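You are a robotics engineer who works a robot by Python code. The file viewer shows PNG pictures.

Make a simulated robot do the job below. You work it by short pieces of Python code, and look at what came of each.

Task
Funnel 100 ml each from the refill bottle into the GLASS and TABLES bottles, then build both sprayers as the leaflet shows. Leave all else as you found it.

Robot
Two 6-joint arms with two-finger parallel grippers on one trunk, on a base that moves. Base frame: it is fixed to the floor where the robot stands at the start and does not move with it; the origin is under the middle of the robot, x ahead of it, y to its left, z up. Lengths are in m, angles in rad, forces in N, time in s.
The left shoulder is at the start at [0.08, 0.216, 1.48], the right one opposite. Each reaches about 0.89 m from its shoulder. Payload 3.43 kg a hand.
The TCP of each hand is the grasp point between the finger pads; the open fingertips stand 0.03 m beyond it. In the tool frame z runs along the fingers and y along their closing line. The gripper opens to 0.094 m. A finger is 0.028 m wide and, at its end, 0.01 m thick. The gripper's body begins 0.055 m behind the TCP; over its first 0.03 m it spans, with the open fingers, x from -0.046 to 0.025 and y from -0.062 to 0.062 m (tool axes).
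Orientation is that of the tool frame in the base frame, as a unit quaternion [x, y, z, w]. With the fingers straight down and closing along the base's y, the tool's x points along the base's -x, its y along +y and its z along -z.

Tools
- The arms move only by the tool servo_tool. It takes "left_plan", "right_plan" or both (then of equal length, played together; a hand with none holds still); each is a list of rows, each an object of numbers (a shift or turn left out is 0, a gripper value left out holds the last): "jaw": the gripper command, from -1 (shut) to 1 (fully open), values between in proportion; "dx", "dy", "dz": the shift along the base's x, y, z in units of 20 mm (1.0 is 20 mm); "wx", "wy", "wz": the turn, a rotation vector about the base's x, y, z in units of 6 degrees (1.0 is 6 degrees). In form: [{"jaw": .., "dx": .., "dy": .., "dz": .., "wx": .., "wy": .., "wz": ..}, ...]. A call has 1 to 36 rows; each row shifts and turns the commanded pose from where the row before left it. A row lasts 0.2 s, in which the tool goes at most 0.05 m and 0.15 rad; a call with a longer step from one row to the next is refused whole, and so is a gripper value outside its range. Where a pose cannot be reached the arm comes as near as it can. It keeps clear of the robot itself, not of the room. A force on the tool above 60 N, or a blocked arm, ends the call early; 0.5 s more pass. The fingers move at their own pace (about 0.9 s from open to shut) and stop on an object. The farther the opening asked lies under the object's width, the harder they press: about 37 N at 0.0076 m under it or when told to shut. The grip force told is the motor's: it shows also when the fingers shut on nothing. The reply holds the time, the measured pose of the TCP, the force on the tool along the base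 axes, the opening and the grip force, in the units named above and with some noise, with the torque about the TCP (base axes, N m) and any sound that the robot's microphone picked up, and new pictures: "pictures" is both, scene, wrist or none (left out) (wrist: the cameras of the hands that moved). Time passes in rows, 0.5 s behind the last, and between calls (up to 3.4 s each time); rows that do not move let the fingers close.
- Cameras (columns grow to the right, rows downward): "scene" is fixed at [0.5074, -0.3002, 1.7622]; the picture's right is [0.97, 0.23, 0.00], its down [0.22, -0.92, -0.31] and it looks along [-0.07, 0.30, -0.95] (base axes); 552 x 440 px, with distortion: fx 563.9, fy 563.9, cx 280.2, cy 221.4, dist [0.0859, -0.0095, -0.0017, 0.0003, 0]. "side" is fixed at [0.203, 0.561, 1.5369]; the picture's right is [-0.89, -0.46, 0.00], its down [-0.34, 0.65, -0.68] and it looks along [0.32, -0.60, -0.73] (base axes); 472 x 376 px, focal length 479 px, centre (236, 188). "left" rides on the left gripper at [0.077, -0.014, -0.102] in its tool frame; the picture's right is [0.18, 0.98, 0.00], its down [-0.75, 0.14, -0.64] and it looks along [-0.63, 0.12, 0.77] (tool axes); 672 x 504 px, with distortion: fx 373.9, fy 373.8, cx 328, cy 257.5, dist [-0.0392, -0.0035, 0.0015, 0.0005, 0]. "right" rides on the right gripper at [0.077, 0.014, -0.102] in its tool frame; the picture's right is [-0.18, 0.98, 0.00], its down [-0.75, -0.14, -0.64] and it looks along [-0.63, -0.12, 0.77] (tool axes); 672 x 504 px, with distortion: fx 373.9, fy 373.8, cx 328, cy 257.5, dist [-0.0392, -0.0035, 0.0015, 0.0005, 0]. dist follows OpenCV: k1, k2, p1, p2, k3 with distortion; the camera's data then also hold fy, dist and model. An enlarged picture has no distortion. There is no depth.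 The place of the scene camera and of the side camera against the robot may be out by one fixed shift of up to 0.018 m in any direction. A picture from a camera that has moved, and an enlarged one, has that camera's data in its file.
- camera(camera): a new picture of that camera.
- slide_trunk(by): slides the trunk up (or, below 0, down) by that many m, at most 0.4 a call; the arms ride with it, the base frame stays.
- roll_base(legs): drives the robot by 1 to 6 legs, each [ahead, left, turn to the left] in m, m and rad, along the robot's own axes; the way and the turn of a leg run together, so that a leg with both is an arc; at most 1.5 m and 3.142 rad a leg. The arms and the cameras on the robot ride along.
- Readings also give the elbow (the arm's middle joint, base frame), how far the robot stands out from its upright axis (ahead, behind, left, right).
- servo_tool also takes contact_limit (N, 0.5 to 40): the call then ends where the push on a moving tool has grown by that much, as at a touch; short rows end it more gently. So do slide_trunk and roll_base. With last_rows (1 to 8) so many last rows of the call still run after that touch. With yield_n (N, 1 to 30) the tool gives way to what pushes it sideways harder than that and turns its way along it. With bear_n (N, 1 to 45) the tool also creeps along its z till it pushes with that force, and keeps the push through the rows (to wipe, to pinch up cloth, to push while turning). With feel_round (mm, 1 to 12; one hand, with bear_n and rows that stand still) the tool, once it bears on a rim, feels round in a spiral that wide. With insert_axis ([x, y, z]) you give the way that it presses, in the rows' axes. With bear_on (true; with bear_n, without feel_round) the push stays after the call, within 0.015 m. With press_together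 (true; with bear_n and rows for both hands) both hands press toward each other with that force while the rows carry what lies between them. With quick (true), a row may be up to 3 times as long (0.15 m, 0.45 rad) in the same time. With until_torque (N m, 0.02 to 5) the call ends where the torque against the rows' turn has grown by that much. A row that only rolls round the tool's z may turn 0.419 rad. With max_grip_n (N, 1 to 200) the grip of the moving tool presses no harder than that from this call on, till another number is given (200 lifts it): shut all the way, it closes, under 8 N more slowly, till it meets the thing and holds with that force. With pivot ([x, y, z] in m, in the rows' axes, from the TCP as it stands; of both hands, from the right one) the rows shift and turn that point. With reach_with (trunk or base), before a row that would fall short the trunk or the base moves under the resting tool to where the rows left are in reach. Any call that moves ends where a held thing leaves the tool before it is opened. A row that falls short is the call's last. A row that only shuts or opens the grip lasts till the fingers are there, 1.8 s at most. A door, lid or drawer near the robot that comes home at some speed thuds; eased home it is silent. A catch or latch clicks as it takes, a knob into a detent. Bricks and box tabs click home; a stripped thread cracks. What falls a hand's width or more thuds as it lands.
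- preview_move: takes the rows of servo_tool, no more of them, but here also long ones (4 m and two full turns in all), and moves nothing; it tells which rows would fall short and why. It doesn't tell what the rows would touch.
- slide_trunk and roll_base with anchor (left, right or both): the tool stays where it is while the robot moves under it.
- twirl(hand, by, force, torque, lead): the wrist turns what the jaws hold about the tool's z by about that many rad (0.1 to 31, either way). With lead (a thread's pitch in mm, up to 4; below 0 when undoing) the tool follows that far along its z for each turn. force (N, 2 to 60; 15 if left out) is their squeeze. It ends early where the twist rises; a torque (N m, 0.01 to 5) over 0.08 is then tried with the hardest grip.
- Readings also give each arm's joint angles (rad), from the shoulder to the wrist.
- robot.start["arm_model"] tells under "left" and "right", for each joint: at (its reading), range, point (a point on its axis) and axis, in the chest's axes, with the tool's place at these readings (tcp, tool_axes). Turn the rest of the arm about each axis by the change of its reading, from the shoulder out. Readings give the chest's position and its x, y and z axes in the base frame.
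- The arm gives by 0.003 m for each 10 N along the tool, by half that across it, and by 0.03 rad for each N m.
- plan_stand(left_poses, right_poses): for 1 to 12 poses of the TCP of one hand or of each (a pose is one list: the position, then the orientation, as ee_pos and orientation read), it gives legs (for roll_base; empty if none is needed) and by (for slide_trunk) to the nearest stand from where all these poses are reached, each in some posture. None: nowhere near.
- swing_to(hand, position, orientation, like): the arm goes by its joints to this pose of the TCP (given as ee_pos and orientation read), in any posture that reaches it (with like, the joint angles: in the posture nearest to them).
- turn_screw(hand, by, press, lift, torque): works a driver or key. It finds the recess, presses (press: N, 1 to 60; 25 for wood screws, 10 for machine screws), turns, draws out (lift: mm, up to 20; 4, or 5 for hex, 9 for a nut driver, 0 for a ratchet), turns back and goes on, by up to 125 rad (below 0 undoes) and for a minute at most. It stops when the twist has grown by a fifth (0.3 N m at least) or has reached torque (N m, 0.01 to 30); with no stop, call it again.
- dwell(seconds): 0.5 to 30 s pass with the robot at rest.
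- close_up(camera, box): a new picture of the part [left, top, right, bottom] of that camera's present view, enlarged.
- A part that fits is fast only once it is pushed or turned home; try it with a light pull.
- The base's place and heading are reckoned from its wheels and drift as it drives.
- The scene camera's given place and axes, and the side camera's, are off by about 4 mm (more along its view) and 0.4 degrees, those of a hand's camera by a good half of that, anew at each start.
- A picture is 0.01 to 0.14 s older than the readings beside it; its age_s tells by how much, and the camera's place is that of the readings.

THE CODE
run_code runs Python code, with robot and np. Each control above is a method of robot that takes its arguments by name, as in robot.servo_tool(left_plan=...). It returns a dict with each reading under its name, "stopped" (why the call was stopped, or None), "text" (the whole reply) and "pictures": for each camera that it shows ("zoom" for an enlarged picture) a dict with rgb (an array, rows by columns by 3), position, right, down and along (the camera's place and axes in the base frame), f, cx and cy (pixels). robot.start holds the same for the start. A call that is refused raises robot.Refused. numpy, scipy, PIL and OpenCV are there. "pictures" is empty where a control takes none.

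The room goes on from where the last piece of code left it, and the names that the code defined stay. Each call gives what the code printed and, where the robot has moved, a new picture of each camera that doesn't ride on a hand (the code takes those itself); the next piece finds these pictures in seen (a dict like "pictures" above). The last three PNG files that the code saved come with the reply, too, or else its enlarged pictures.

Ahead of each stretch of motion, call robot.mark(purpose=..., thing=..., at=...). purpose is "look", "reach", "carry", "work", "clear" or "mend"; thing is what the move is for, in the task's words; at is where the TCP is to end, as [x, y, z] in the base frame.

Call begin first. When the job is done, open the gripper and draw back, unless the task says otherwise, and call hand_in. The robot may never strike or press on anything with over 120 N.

Request:
begin()

```text
The code runs in /workdir/runs/start0.
time: 0.0
left_ee_pos: [0.5281, -0.0619, 1.0826]
left_orientation: [0.0, 1.0, -0.001, 0.0]
left_force: [0.3, -0.6, -0.1]
left_wrist_torque: [0.02, 0.0, 0.04]
left_width: 0.0941
left_gripper_force: 0.1
left_joint angles: [-0.553, 0.553, 0.0, 1.44, 0.0, -1.993, 0.553]
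left_elbow: [0.2694, 0.0956, 1.1908]
right_ee_pos: [0.377, -0.3718, 0.999]
right_orientation: [0.001, 1.0, -0.001, 0.0]
right_force: [-1.1, 0.9, 0.3]
right_wrist_torque: [0.04, 0.02, 0.03]
right_width: 0.0939
right_gripper_force: 0.0
right_joint angles: [0.487, -0.026, 0.0, 1.993, 0.0, -1.969, -0.485]
right_elbow: [0.1061, -0.2305, 1.1195]
trunk travel left (down, up): [-0.811, 0.029]
robot x, y, heading: [0.0016, 0.0014, -0.001]
stands out: [0.582, 0.332, 0.312, 0.434]
chest position: [-0.0003, -0.0002, 1.48]
chest axes: [[1.0, 0.0, -0.0002], [0.0, 1.0, 0.0001], [0.0002, -0.0001, 1.0]]
at 0 s; pictures: scene, side
```

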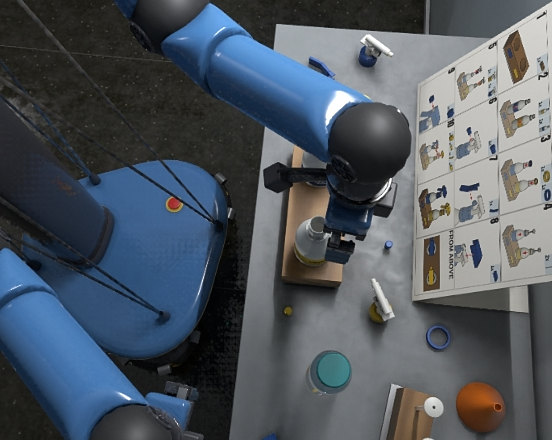

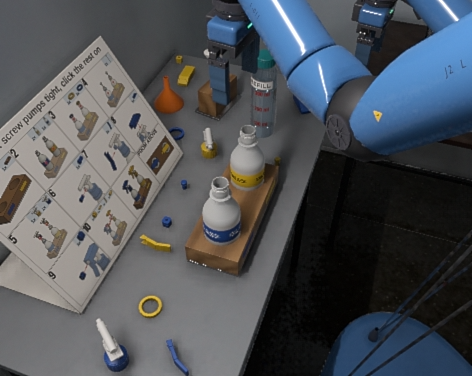

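```python
from PIL import Image
import cv2, json
print(robot.start.keys())
for k,v in robot.start['pictures'].items():
    print(k,{a:(b if a!='rgb' else b.shape) for a,b in v.items()})
print(robot.start['arm_model'])
def save(p,name,scale=1):
    im=Image.fromarray(p['rgb'] if isinstance(p,dict) else p)
    if scale!=1: im=im.resize((int(im.width*scale),int(im.height*scale)),Image.LANCZOS)
    im.save(name)
r=robot.close_up(camera='scene',box=[400,0,552,160]); print(r['text']); z1=r['pictures']['zoom']; print(z1['rgb'].shape)
save(np.rot90(z1['rgb'],1).copy(),'a.png')
r=robot.close_up(camera='scene',box=[400,150,552,310]); z2=r['pictures']['zoom']
save(np.rot90(z2['rgb'],1).copy(),'b.png')
r=robot.close_up(camera='side',box=[0,30,200,320]); z3=r['pictures']['zoom']
save(z3,'c.png')
```

```text
dict_keys(['stopped', 'text', 'time', 'left_ee_pos', 'left_orientation', 'left_force', 'left_wrist_torque', 'left_width', 'left_gripper_force', 'left_joint angles', 'left_elbow', 'right_ee_pos', 'right_orientation', 'right_force', 'right_wrist_torque', 'right_width', 'right_gripper_force', 'right_joint angles', 'right_elbow', 'trunk travel left (down, up)', 'robot x, y, heading', 'stands out', 'chest position', 'chest axes', 'pictures', 'arm_model'])
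scene {'position': array([ 0.5074, -0.3002,  1.7622]), 'right': array([0.9726, 0.2326, 0.    ]), 'down': array([ 0.2211, -0.9247, -0.3099]), 'along': array([-0.0721,  0.3014, -0.9508]), 'f': 563.9, 'cx': 280.2, 'cy': 221.4, 'fy': 563.9, 'dist': array([ 0.0859, -0.0095, -0.0017,  0.0003,  0.    ]), 'model': 'radial', 'age_s': 0.031, 'rgb': (440, 552, 3)}
right {'position': array([ 0.3   , -0.3582,  1.1032]), 'right': array([ 0.1822,  0.9833, -0.0018]), 'down': array([ 0.7541, -0.1386,  0.642 ]), 'along': array([ 0.631 , -0.1183, -0.7667]), 'f': 373.9, 'cx': 328.0, 'cy': 257.5, 'fy': 373.8, 'dist': array([-0.0392, -0.0035,  0.0015,  0.0005,  0.    ]), 'model': 'radial', 'age_s': 0.029, 'rgb': (504, 672, 3)}
left {'position': array([ 0.4501, -0.0764,  1.1841]), 'right': array([-0.1839,  0.9829,  0.0013]), 'down': array([0.7533, 0.1401, 0.6426]), 'along': array([ 0.6314,  0.1191, -0.7662]), 'f': 373.9, 'cx': 328.0, 'cy': 257.5, 'fy': 373.8, 'dist': array([-0.0392, -0.0035,  0.0015,  0.0005,  0.    ]), 'model': 'radial', 'age_s': 0.045, 'rgb': (504, 672, 3)}
side {'position': array([0.203 , 0.561 , 1.5369]), 'right': array([-0.8854, -0.4648,  0.    ]), 'down': array([-0.3404,  0.6485, -0.6809]), 'along': array([ 0.3165, -0.6028, -0.7324]), 'f': 478.6, 'cx': 236.0, 'cy': 188.0, 'age_s': 0.028, 'rgb': (376, 472, 3)}
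{'left': {'at': [-0.55344, 0.55327, 0.0, 1.44025, 0.0, -1.99334, 0.55362], 'range': [[-1.8675, 1.8675], [-1.15192, 2.16421], [0.0, 0.0], [0.03491, 2.56563], [-2.86234, 2.86234], [-2.00713, 2.00713], [-3.00197, 3.00197]], 'point': [[0.0797, 0.2158, 0.1021], [0.0797, 0.2158, 0.0002], [0.1283, 0.1857, -0.0923], [0.2685, 0.0991, -0.2887], [0.3603, 0.0424, -0.2807], [0.5278, -0.0611, -0.1921], [0.5278, -0.0612, -0.2621]], 'axis': [[-0.0002, 0.0001, 1.0], [-0.5257, -0.8507, 0.0], [0.0, 0.0, 0.0], [-0.5257, -0.8507, 0.0], [-0.7757, 0.4794, -0.4104], [-0.5257, -0.8507, 0.0], [-0.0003, 0.0001, 1.0]], 'slides': [False, False, False, False, False, False, False], 'tcp': [0.5279, -0.0612, -0.3971], 'tool_axes': [[-1.0, 0.0, -0.0003], [0.0, 1.0, -0.0001], [0.0003, -0.0001, -1.0]]}, 'right': {'at': [0.48642, -0.02548, 0.0, 1.99386, 0.00035, -1.96803, -0.48538], 'range': [[-1.8675, 1.8675], [-1.15192, 2.16421], [0.0, 0.0], [0.03491, 2.56563], [-2.86234, 2.86234], [-2.00713, 2.00713], [-3.00197, 3.00197]], 'point': [[0.0797, -0.2155, 0.1021], [0.0797, -0.2155, 0.0002], [0.0773, -0.2142, -0.1084], [0.1043, -0.2285, -0.363], [0.1998, -0.279, -0.3578], [0.3758, -0.3721, -0.2741], [0.3758, -0.3721, -0.3441]], 'axis': [[0.0002, -0.0001, -1.0], [-0.4675, -0.884, 0.0], [0.0, 0.0, 0.0], [-0.4675, -0.884, 0.0], [0.8149, -0.431, 0.3874], [-0.4674, -0.884, -0.0003], [0.0007, 0.0, -1.0]], 'slides': [False, False, False, False, False, False, False], 'tcp': [0.3759, -0.3721, -0.4791], 'tool_axes': [[-1.0, 0.001, -0.0007], [0.001, 1.0, 0.0], [0.0007, 0.0, -1.0]]}}
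2.81 times; it has an f, cx and cy of its own
(443, 552, 3)
at 0 s; pictures: a.png, b.png, c.png
```

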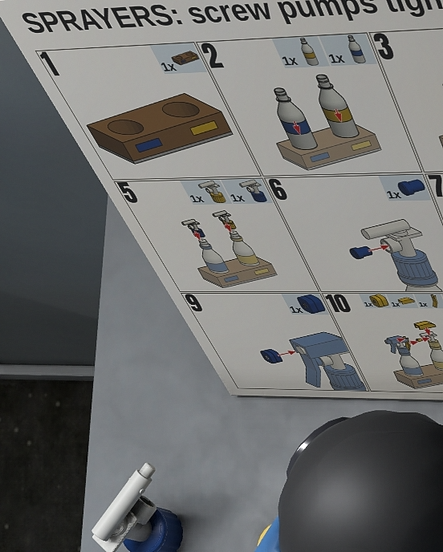

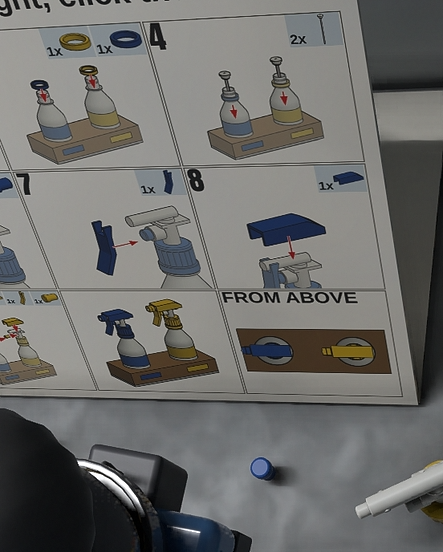

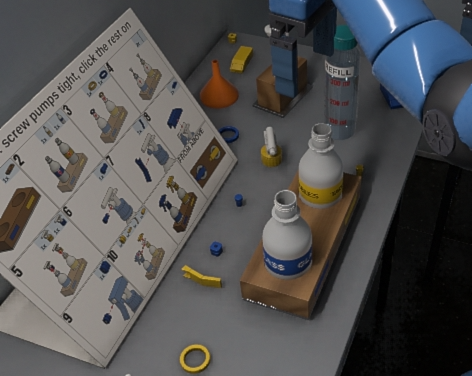

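```python
def zoom(cam,box):
    return robot.close_up(camera=cam,box=box)['pictures']['zoom']
def mosaic(ims,cols):
    h=max(i.shape[0] for i in ims); w=max(i.shape[1] for i in ims)
    rows=(len(ims)+cols-1)//cols
    M=np.zeros((rows*h,cols*w,3),np.uint8)
    for k,i in enumerate(ims):
        M[(k//cols)*h:(k//cols)*h+i.shape[0],(k%cols)*w:(k%cols)*w+i.shape[1]]=i
    return M
ims=[]
for box in ([480,10,552,90],[480,80,552,160],[480,140,552,220],[480,205,552,285]):
    ims.append(np.rot90(zoom('scene',box)['rgb'],1).copy())
save(mosaic(ims,2),'a.png',1.3)
ims=[]
for box in ([440,50,510,130],[440,115,510,195],[440,170,510,250],[440,225,510,305]):
    ims.append(np.rot90(zoom('scene',box)['rgb'],1).copy())
save(mosaic(ims,2),'b.png',1.3)
ims=[]
for box in ([405,65,475,145],[405,120,475,200],[405,170,475,250],[405,225,475,305]):
    ims.append(np.rot90(zoom('scene',box)['rgb'],1).copy())
save(mosaic(ims,2),'c.png',1.3)
```

```text
at 0 s; pictures: a.png, b.png, c.png
```

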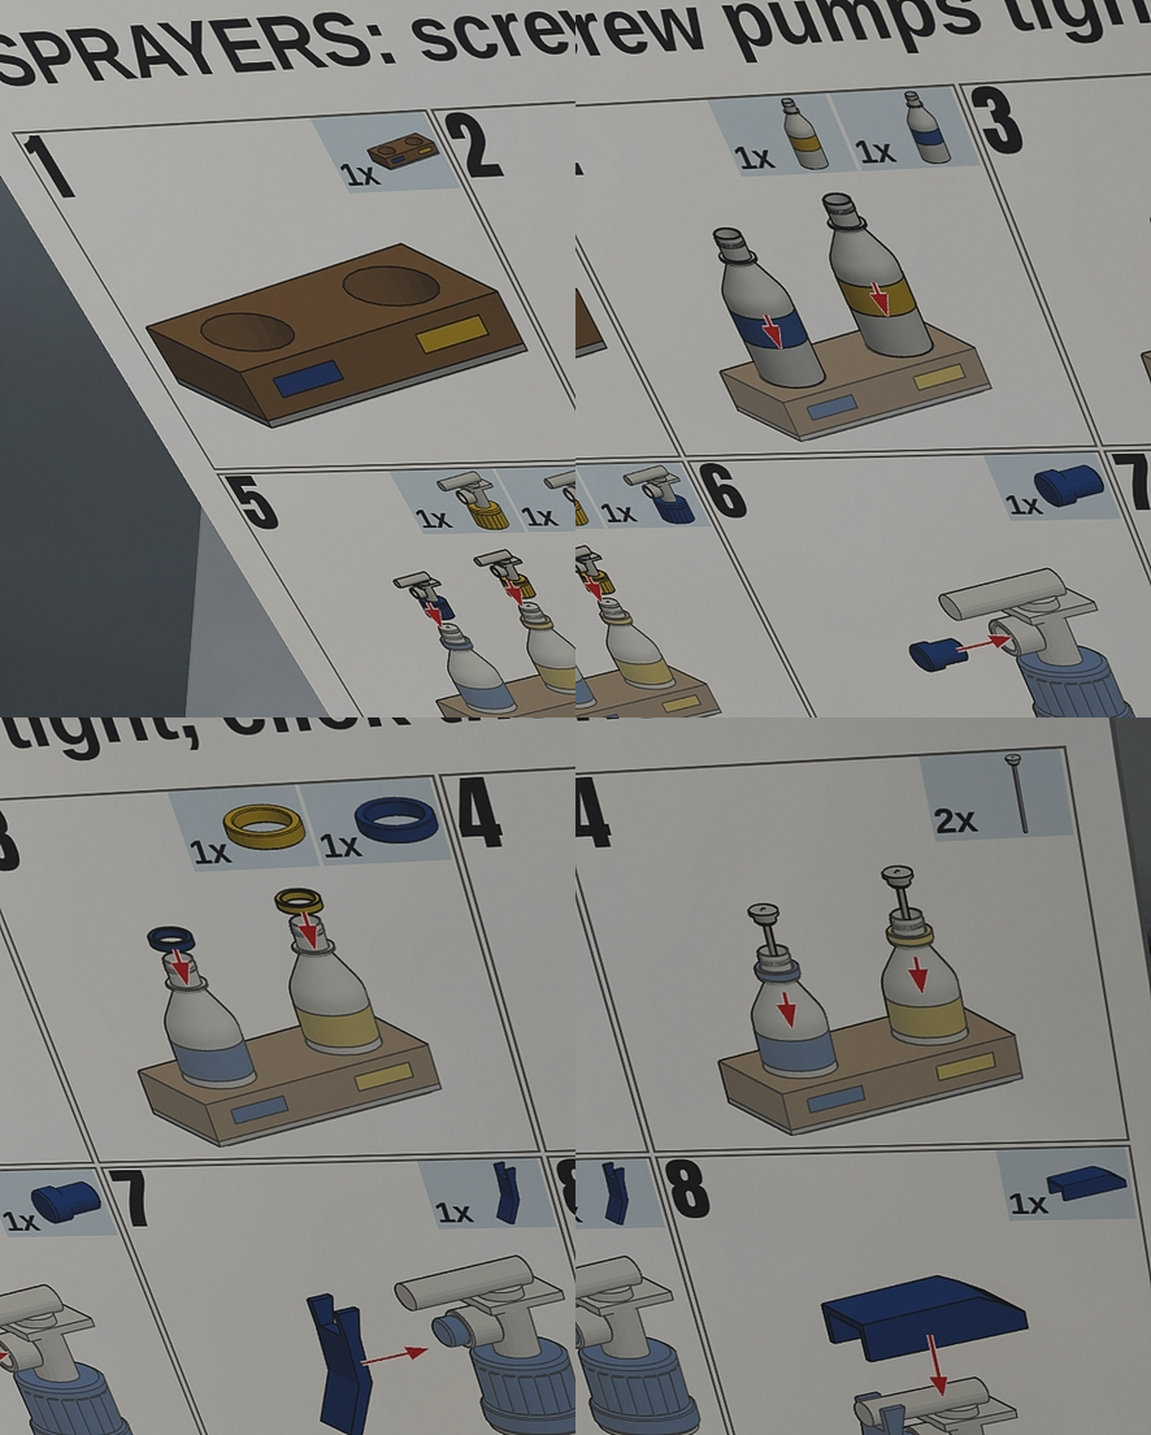

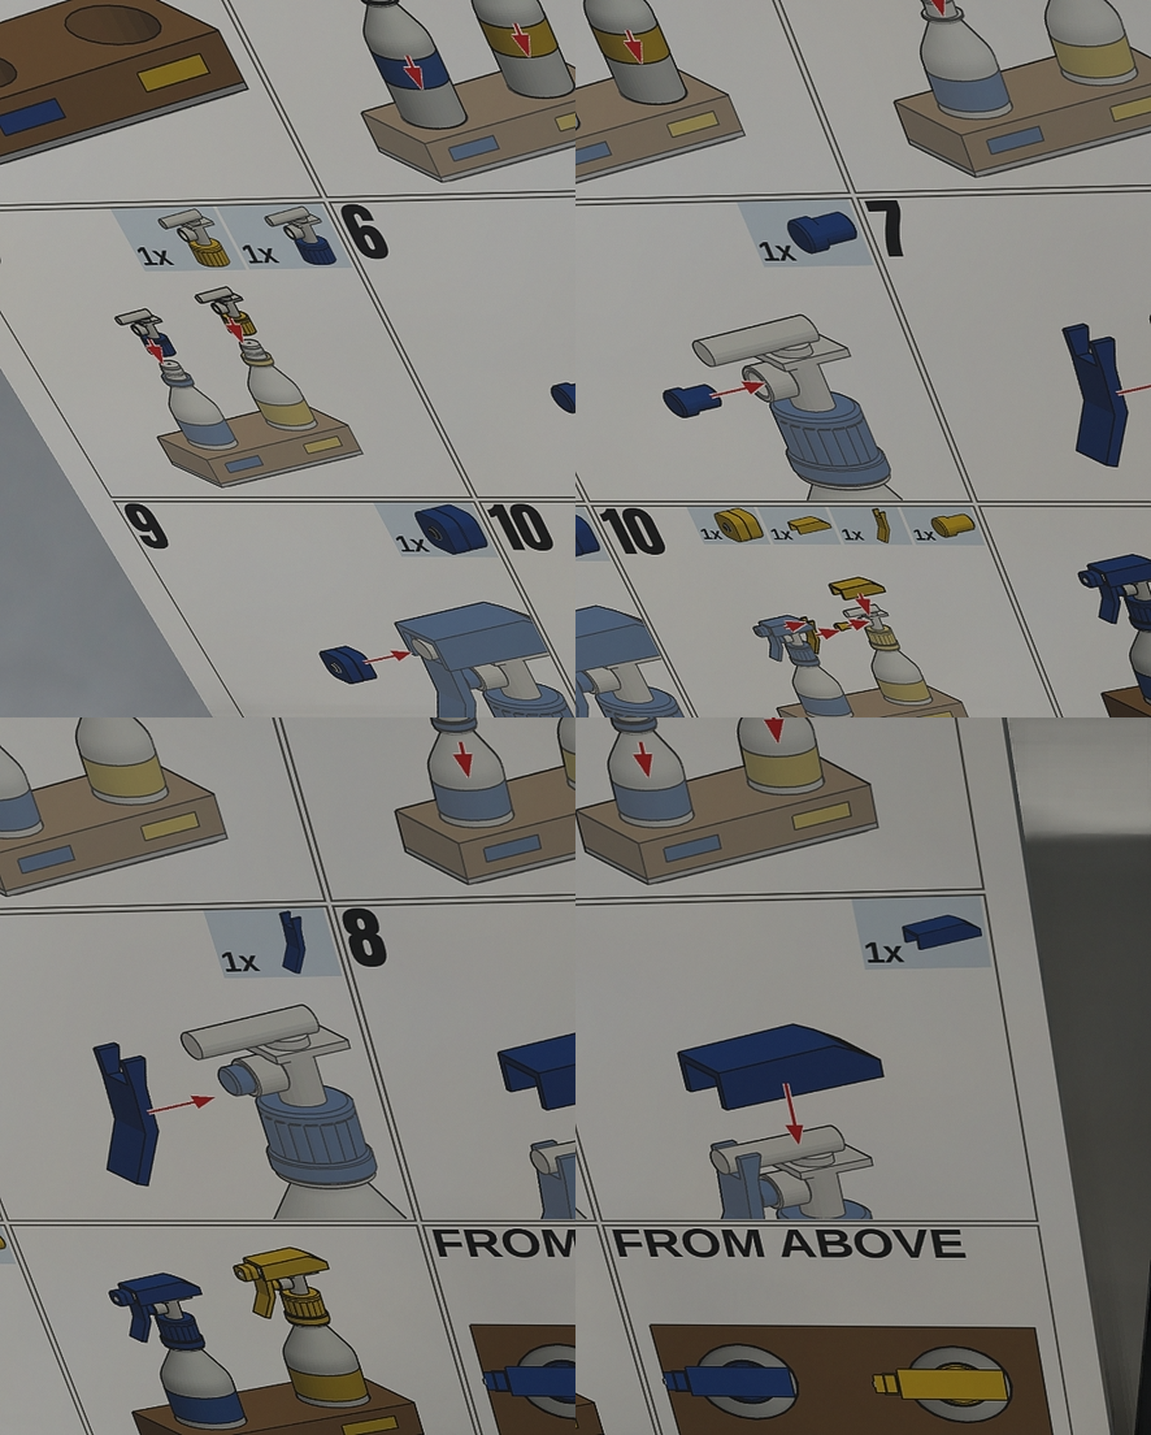

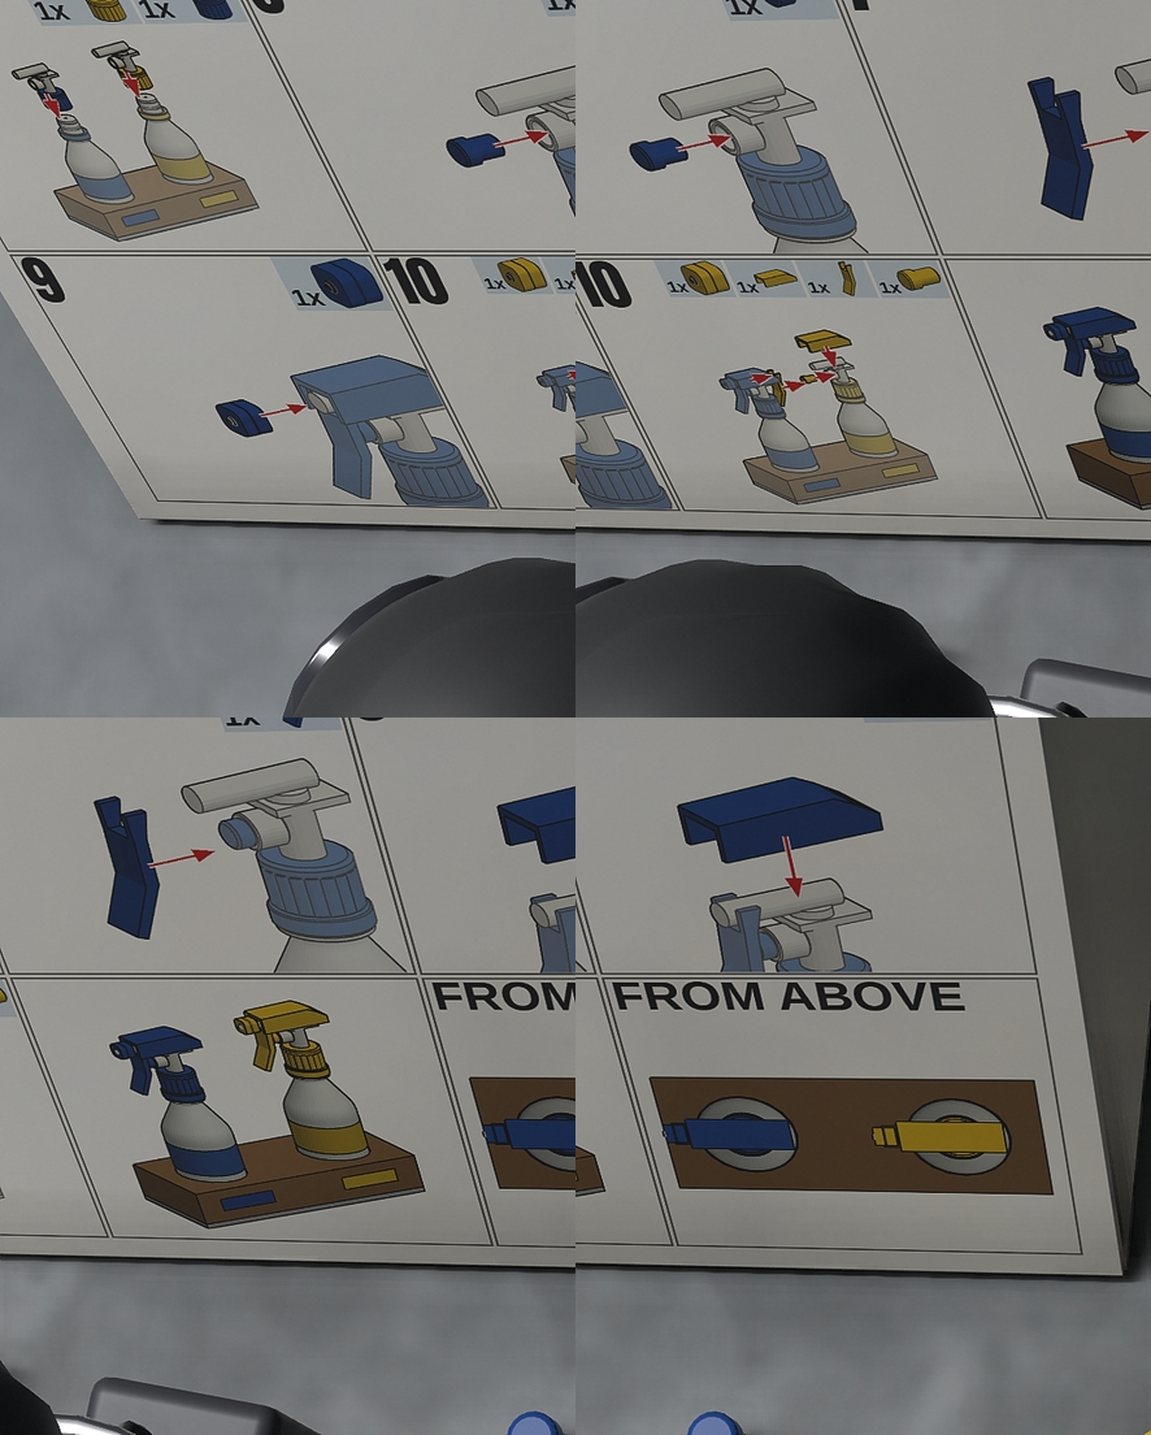

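```python
save(robot.camera(camera='left')['pictures']['left'],'a.png',1.5)
save(robot.camera(camera='right')['pictures']['right'],'b.png',1.5)
ims=[zoom('side',b)['rgb'] for b in ([140,40,260,136],[220,40,340,136],[140,120,290,240],[120,200,260,312],[80,280,200,376],[0,30,130,134])]
save(mosaic(ims,3),'c.png',1.1)
```

```text
at 0 s; pictures: a.png, b.png, c.png
```

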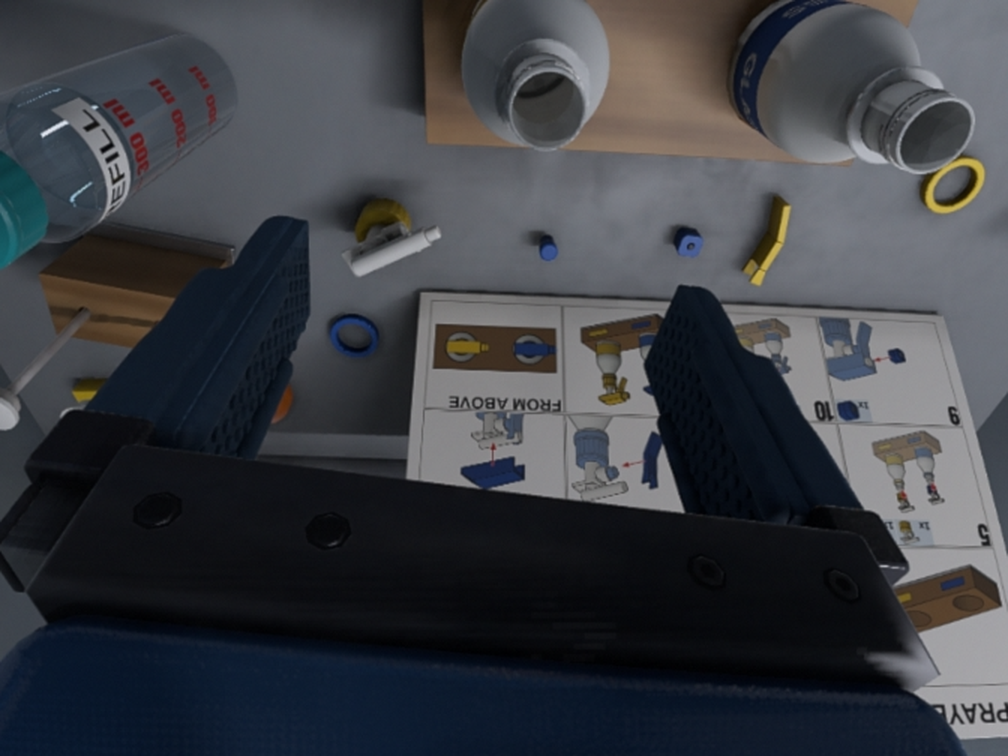

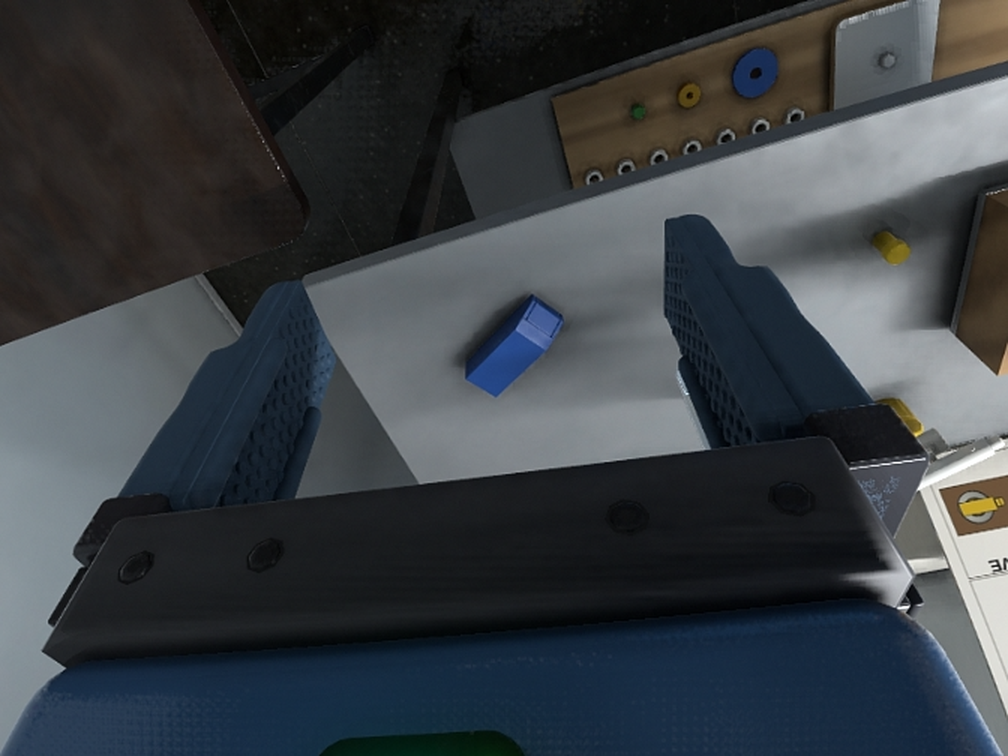

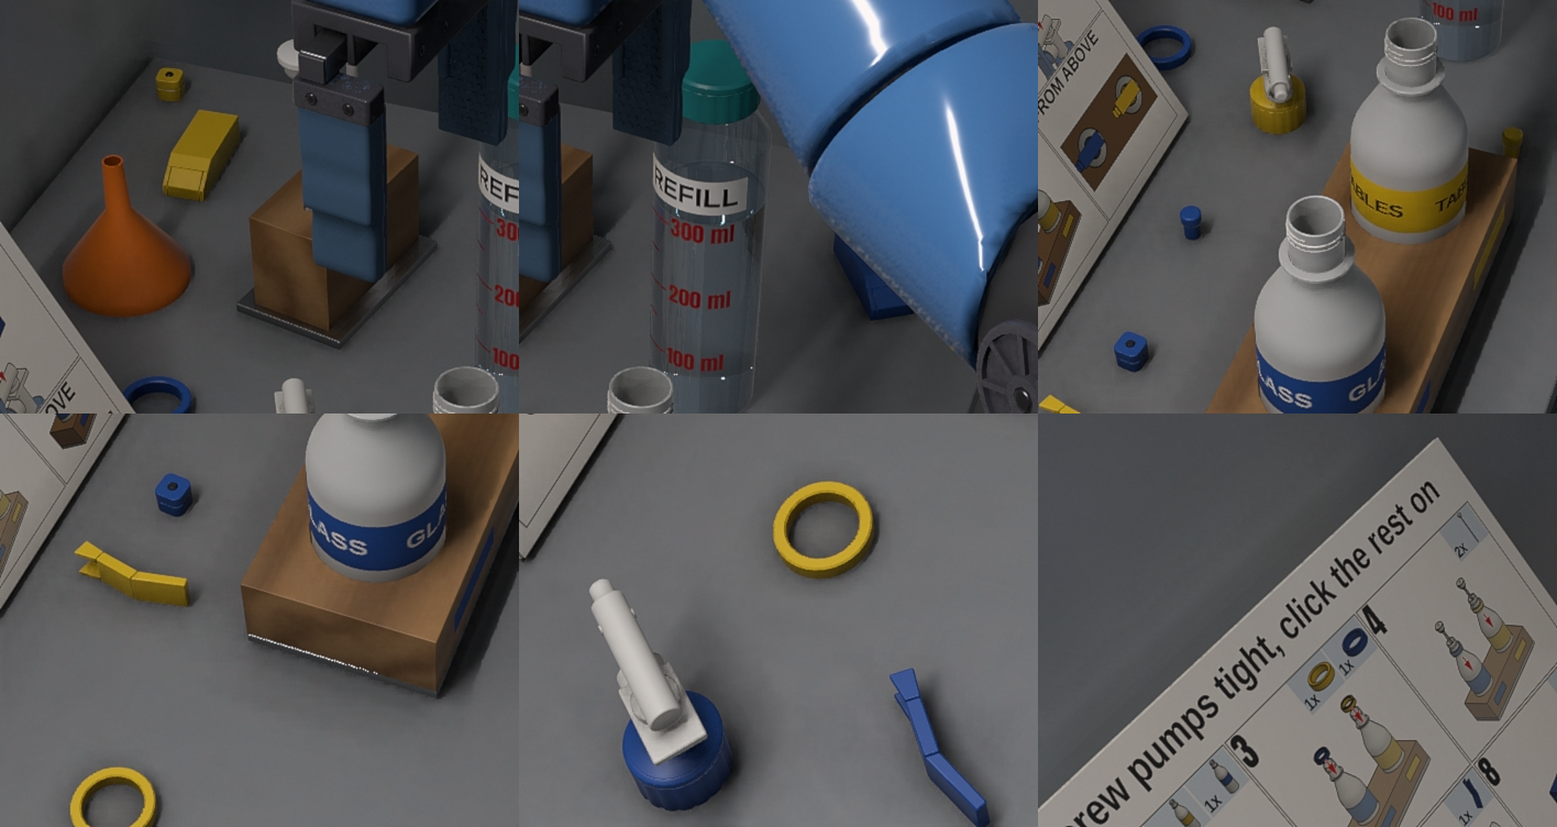

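```python
from scipy.spatial.transform import Rotation as Rot
from PIL import ImageDraw
def ray(p,u,v):
    fx=p['f']; fy=p.get('fy',fx)
    if p.get('dist') is not None and np.any(p['dist']):
        K=np.array([[fx,0,p['cx']],[0,fy,p['cy']],[0,0,1.]])
        x,y=cv2.undistortPoints(np.array([[[u,v]]],float),K,np.array(p['dist'],float))[0,0]
    else: x,y=(u-p['cx'])/fx,(v-p['cy'])/fy
    d=np.array(p['along'])+x*np.array(p['right'])+y*np.array(p['down'])
    return np.array(p['position'],float),d/np.linalg.norm(d)
def proj(p,X):
    X=np.atleast_2d(np.array(X,float))-np.array(p['position'])
    z=X@p['along']; x=X@p['right']/z; y=X@p['down']/z
    if p.get('dist') is not None and np.any(p['dist']):
        k1,k2,p1,p2,k3=p['dist']; r2=x*x+y*y; s=1+k1*r2+k2*r2*r2+k3*r2**3
        x,y=x*s+2*p1*x*y+p2*(r2+2*x*x),y*s+p1*(r2+2*y*y)+2*p2*x*y
    o=np.stack([p['f']*x+p['cx'],p.get('fy',p['f'])*y+p['cy']],1)
    return o[0] if len(o)==1 else o
def onz(p,u,v,z):
    o,d=ray(p,u,v); return o+d*(z-o[2])/d[2]
def tri(*obs):
    A=np.zeros((3,3)); b=np.zeros(3); R=[ray(*o) for o in obs]
    for o,d in R:
        M=np.eye(3)-np.outer(d,d); A+=M; b+=M@o
    X=np.linalg.solve(A,b)
    return X,[float(np.linalg.norm(np.cross(X-o,d))) for o,d in R]
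np.set_printoptions(precision=4,suppress=True,linewidth=160)
def grid(p,step=50):
    im=Image.fromarray(p['rgb']).copy(); d=ImageDraw.Draw(im)
    for x in range(0,im.width,step):
        d.line([(x,0),(x,6)],fill=(255,255,0)); d.text((x+2,6),str(x),fill=(255,255,0))
        for y in range(0,im.height,step): d.point([(x,y),(x+1,y),(x-1,y),(x,y+1),(x,y-1)],fill=(0,255,0))
    for y in range(0,im.height,step):
        d.line([(0,y),(6,y)],fill=(255,255,0)); d.text((8,y),str(y),fill=(255,255,0))
    return np.array(im)
def zat(cam,X,half=40,p=None):
    p=p or robot.camera(camera=cam)['pictures'][cam]
    u,v=proj(p,X); H,W=p['rgb'].shape[:2]; hv=half*H/W
    u=min(max(u,half),W-half); v=min(max(v,hv),H-hv)
    return zoom(cam,[float(u-half),float(v-hv),float(u+half),float(v+hv)])
P0={c:robot.camera(camera=c)['pictures'][c] for c in ('scene','side','left','right')}
S1=zoom('scene',[270,190,400,294]); S2=zoom('scene',[270,290,400,394]); S3=zoom('scene',[360,270,470,358]); S4=zoom('scene',[380,340,520,440]); S5=zoom('scene',[290,10,410,106]); S6=zoom('scene',[220,340,360,440])
save(mosaic([grid(s) for s in (S1,S2,S3,S4,S5,S6)],3),'a.png')
print([s['rgb'].shape for s in (S1,S2,S3,S4,S5,S6)])
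```

```text
[(443, 552, 3), (443, 552, 3), (443, 552, 3), (443, 552, 3), (443, 552, 3), (443, 552, 3)]
at 0 s; pictures: a.png
```

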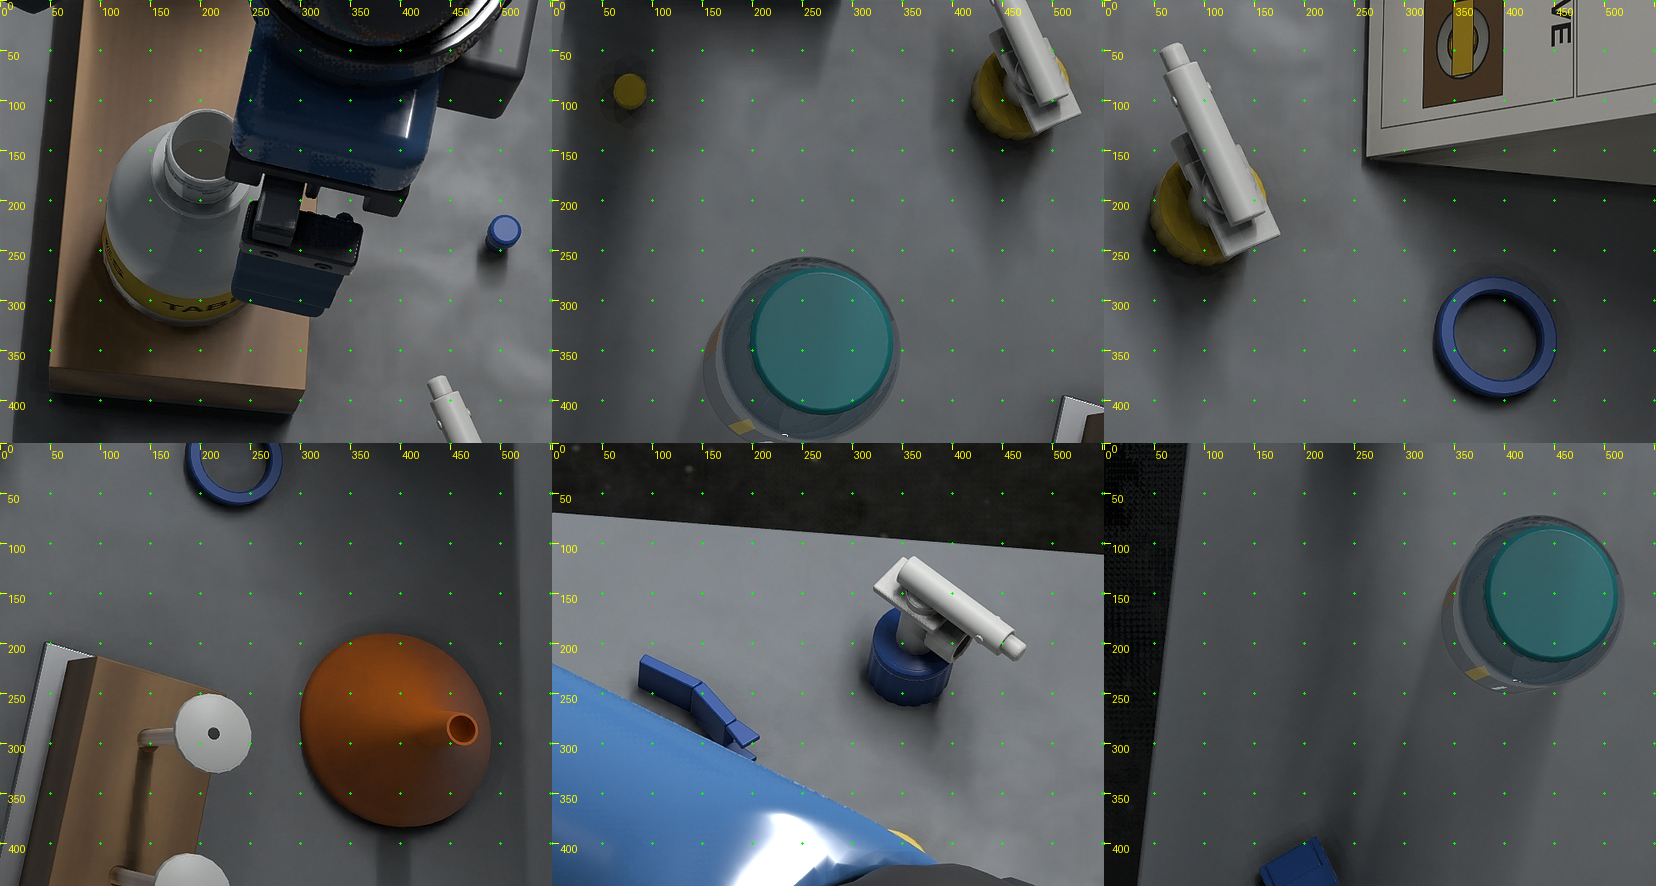

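```python
L1=zoom('left',[300,0,430,98]); L2=zoom('left',[560,30,672,145]); L3=zoom('left',[340,120,480,200]); L4=zoom('left',[200,120,310,250]); L5=zoom('left',[440,110,550,200]); L6=zoom('left',[0,10,180,200])
save(mosaic([grid(s) for s in (L1,L2,L3,L4,L5,L6)],3),'a.png')
print([s['rgb'].shape for s in (L1,L2,L3,L4,L5,L6)])
D1=zoom('side',[200,110,290,182]); D2=zoom('side',[175,165,265,237]); D3=zoom('side',[130,170,220,260]); D4=zoom('side',[150,100,240,172]); D5=zoom('side',[85,290,195,376]); D6=zoom('side',[145,45,235,117])
save(mosaic([grid(s) for s in (D1,D2,D3,D4,D5,D6)],3),'b.png')
print([s['rgb'].shape for s in (D1,D2,D3,D4,D5,D6)])
R1=zoom('right',[290,180,410,270]); R2=zoom('right',[550,110,672,230])
save(mosaic([grid(s) for s in (R1,R2)],2),'c.png')
```

```text
[(506, 672, 3), (506, 672, 3), (506, 672, 3), (506, 672, 3), (506, 672, 3), (506, 672, 3)]
[(376, 472, 3), (376, 472, 3), (376, 472, 3), (376, 472, 3), (376, 472, 3), (376, 472, 3)]
at 0 s; pictures: b.png, c.png
```

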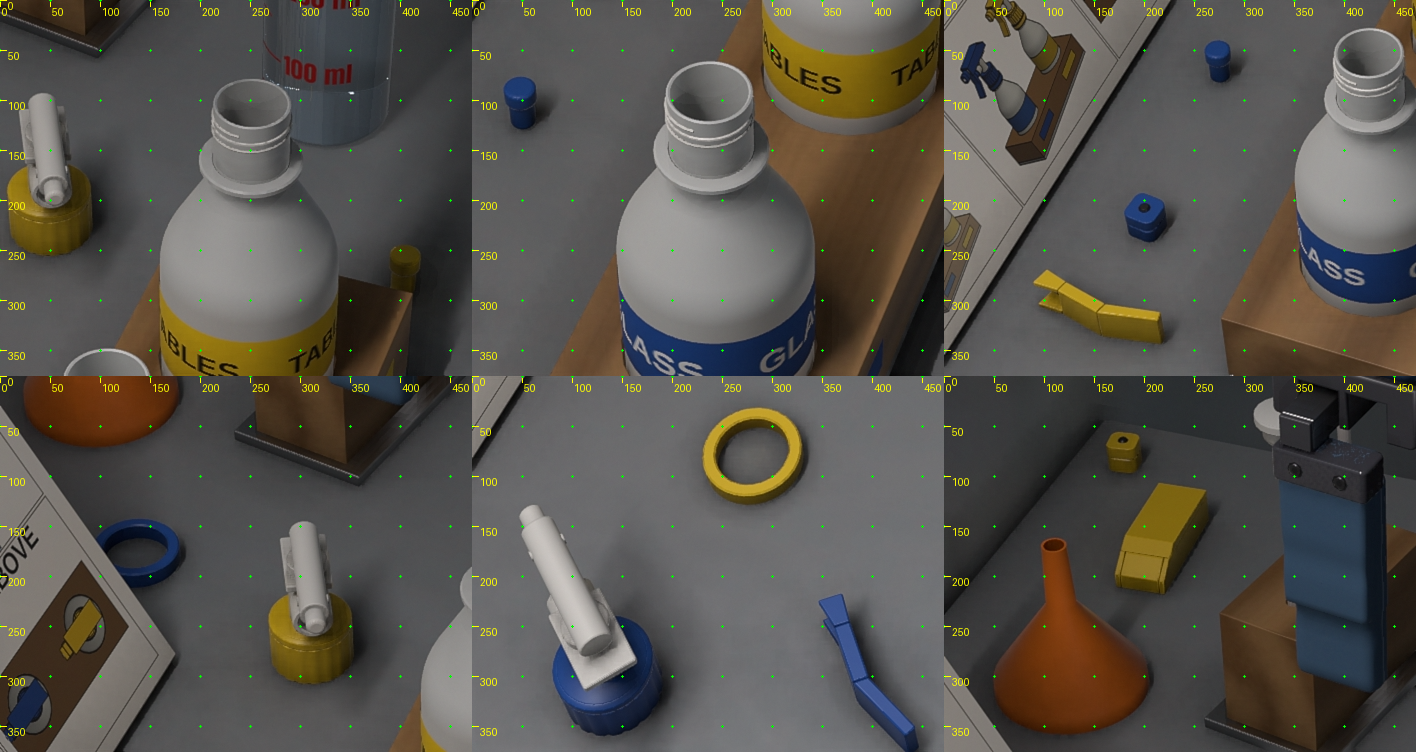

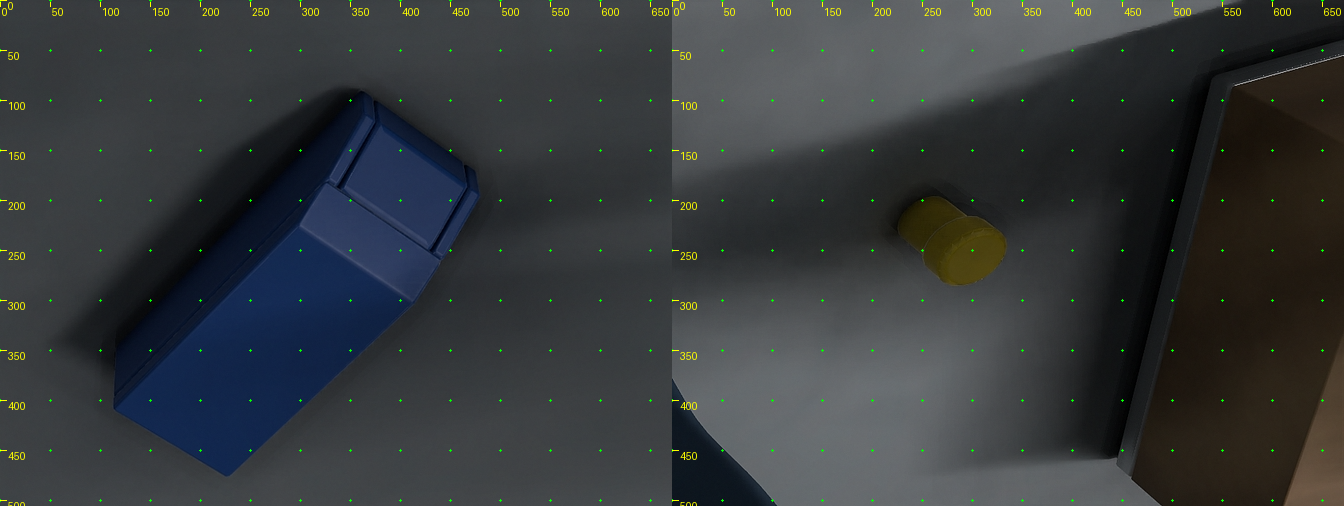

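View /workdir/runs/start0/a.png

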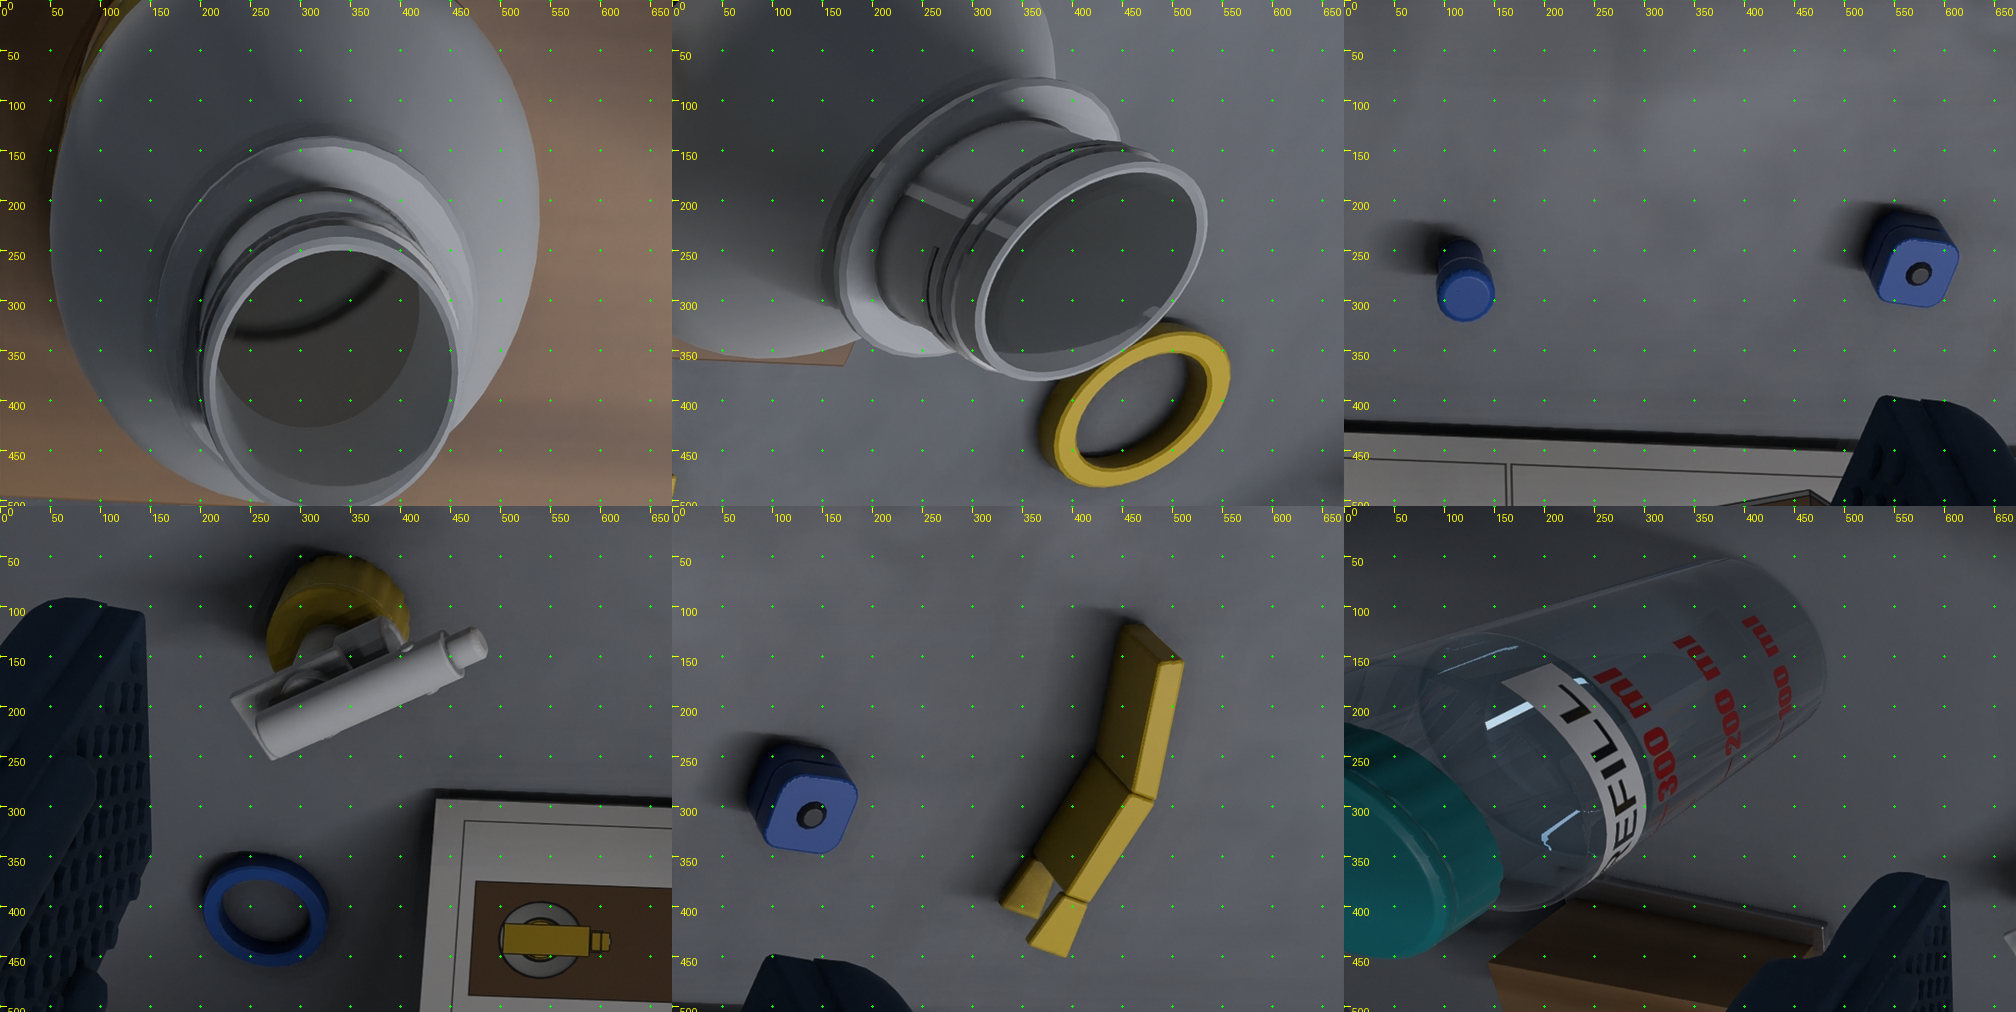

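```python
F={
'bpiston':[(S1,504,230),(L3,122,296),(D2,48,88)],
'bnozzle':[(L3,575,273),(D3,201,208)],
'Tmouth':[(L1,331,376),(D1,252,103),(S1,206,146)],
'Gmouth':[(L2,419,271),(D2,237,93)],
'yring':[(L2,470,409),(D5,280,76)],
'bring':[(S3,392,335),(L4,266,409),(D4,139,171)],
'ypiston':[(S2,77,91),(R2,296,254),(D1,405,256)],
'funnel':[(S4,462,286),(D6,109,169)],
'ytip':[(S3,68,48),(L4,481,135),(D4,316,245)],
'btip':[(S5,468,208),(D5,58,136)],
'leafcorner':[(S3,264,157),(L4,436,293),(D4,176,280)],
}
for k,o in F.items():
    X,e=tri(*o); print(k,X,np.round(e,4))
    if len(o)==3:
        for i,j in ((0,1),(0,2),(1,2)):
            X,e=tri(o[i],o[j]); print('     ',i,j,X,np.round(e,4))
for c in P0: print(c,P0[c]['position'],P0[c]['along'])
```

```text
bpiston [0.6249 0.0004 0.8128] [0.0053 0.0021 0.0042]
      0 1 [0.6282 0.0023 0.8086] [0.0033 0.0033]
      0 2 [0.6244 0.0018 0.814 ] [0.0046 0.0046]
      1 2 [ 0.6234 -0.0017  0.8111] [0.0019 0.0019]
bnozzle [0.6006 0.0993 0.8081] [0.0017 0.0017]
Tmouth [ 0.4987 -0.0444  0.9695] [0.0038 0.0025 0.006 ]
      0 1 [ 0.4972 -0.0473  0.9672] [0.0002 0.0002]
      0 2 [ 0.5    -0.0438  0.9687] [0.0048 0.0048]
      1 2 [ 0.4994 -0.0422  0.971 ] [0.004 0.004]
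Gmouth [0.4759 0.0965 0.9704] [0.0001 0.0001]
yring [0.5224 0.268  0.8031] [0.0006 0.0006]
bring [ 0.7323 -0.1359  0.8031] [0.0062 0.003  0.0053]
      0 1 [ 0.7343 -0.1355  0.8054] [0.004 0.004]
      0 2 [ 0.732  -0.134   0.8032] [0.0055 0.0055]
      1 2 [ 0.7315 -0.139   0.8004] [0.0028 0.0028]
ypiston [ 0.4816 -0.1534  0.8117] [0.0049 0.0024 0.0054]
      0 1 [ 0.4859 -0.1502  0.8061] [0.0015 0.0015]
      0 2 [ 0.4805 -0.1518  0.8132] [0.0049 0.0049]
      1 2 [ 0.4794 -0.1562  0.8121] [0.003 0.003]
funnel [ 0.8124 -0.226   0.8758] [0.0047 0.0047]
ytip [ 0.6041 -0.0786  0.8562] [0.0062 0.0031 0.0037]
      0 1 [ 0.6063 -0.0779  0.855 ] [0.0045 0.0045]
      0 2 [ 0.6043 -0.0767  0.8576] [0.0048 0.0048]
      1 2 [ 0.6027 -0.0815  0.8537] [0.0009 0.0009]
btip [0.5607 0.3471 0.8551] [0.0043 0.0043]
leafcorner [ 0.6824 -0.0863  0.7985] [0.0064 0.0032 0.0053]
      0 1 [ 0.6842 -0.086   0.8012] [0.0043 0.0043]
      0 2 [ 0.6818 -0.0842  0.7991] [0.0056 0.0056]
      1 2 [ 0.6818 -0.0897  0.795 ] [0.0028 0.0028]
scene [ 0.5074 -0.3002  1.7622] [-0.0721  0.3014 -0.9508]
side [0.203  0.561  1.5369] [ 0.3165 -0.6028 -0.7324]
left [ 0.4501 -0.0764  1.1841] [ 0.6314  0.1191 -0.7662]
right [ 0.3    -0.3582  1.1032] [ 0.631  -0.1183 -0.7667]
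at 0 s; pictures: none, as the robot has not moved
```

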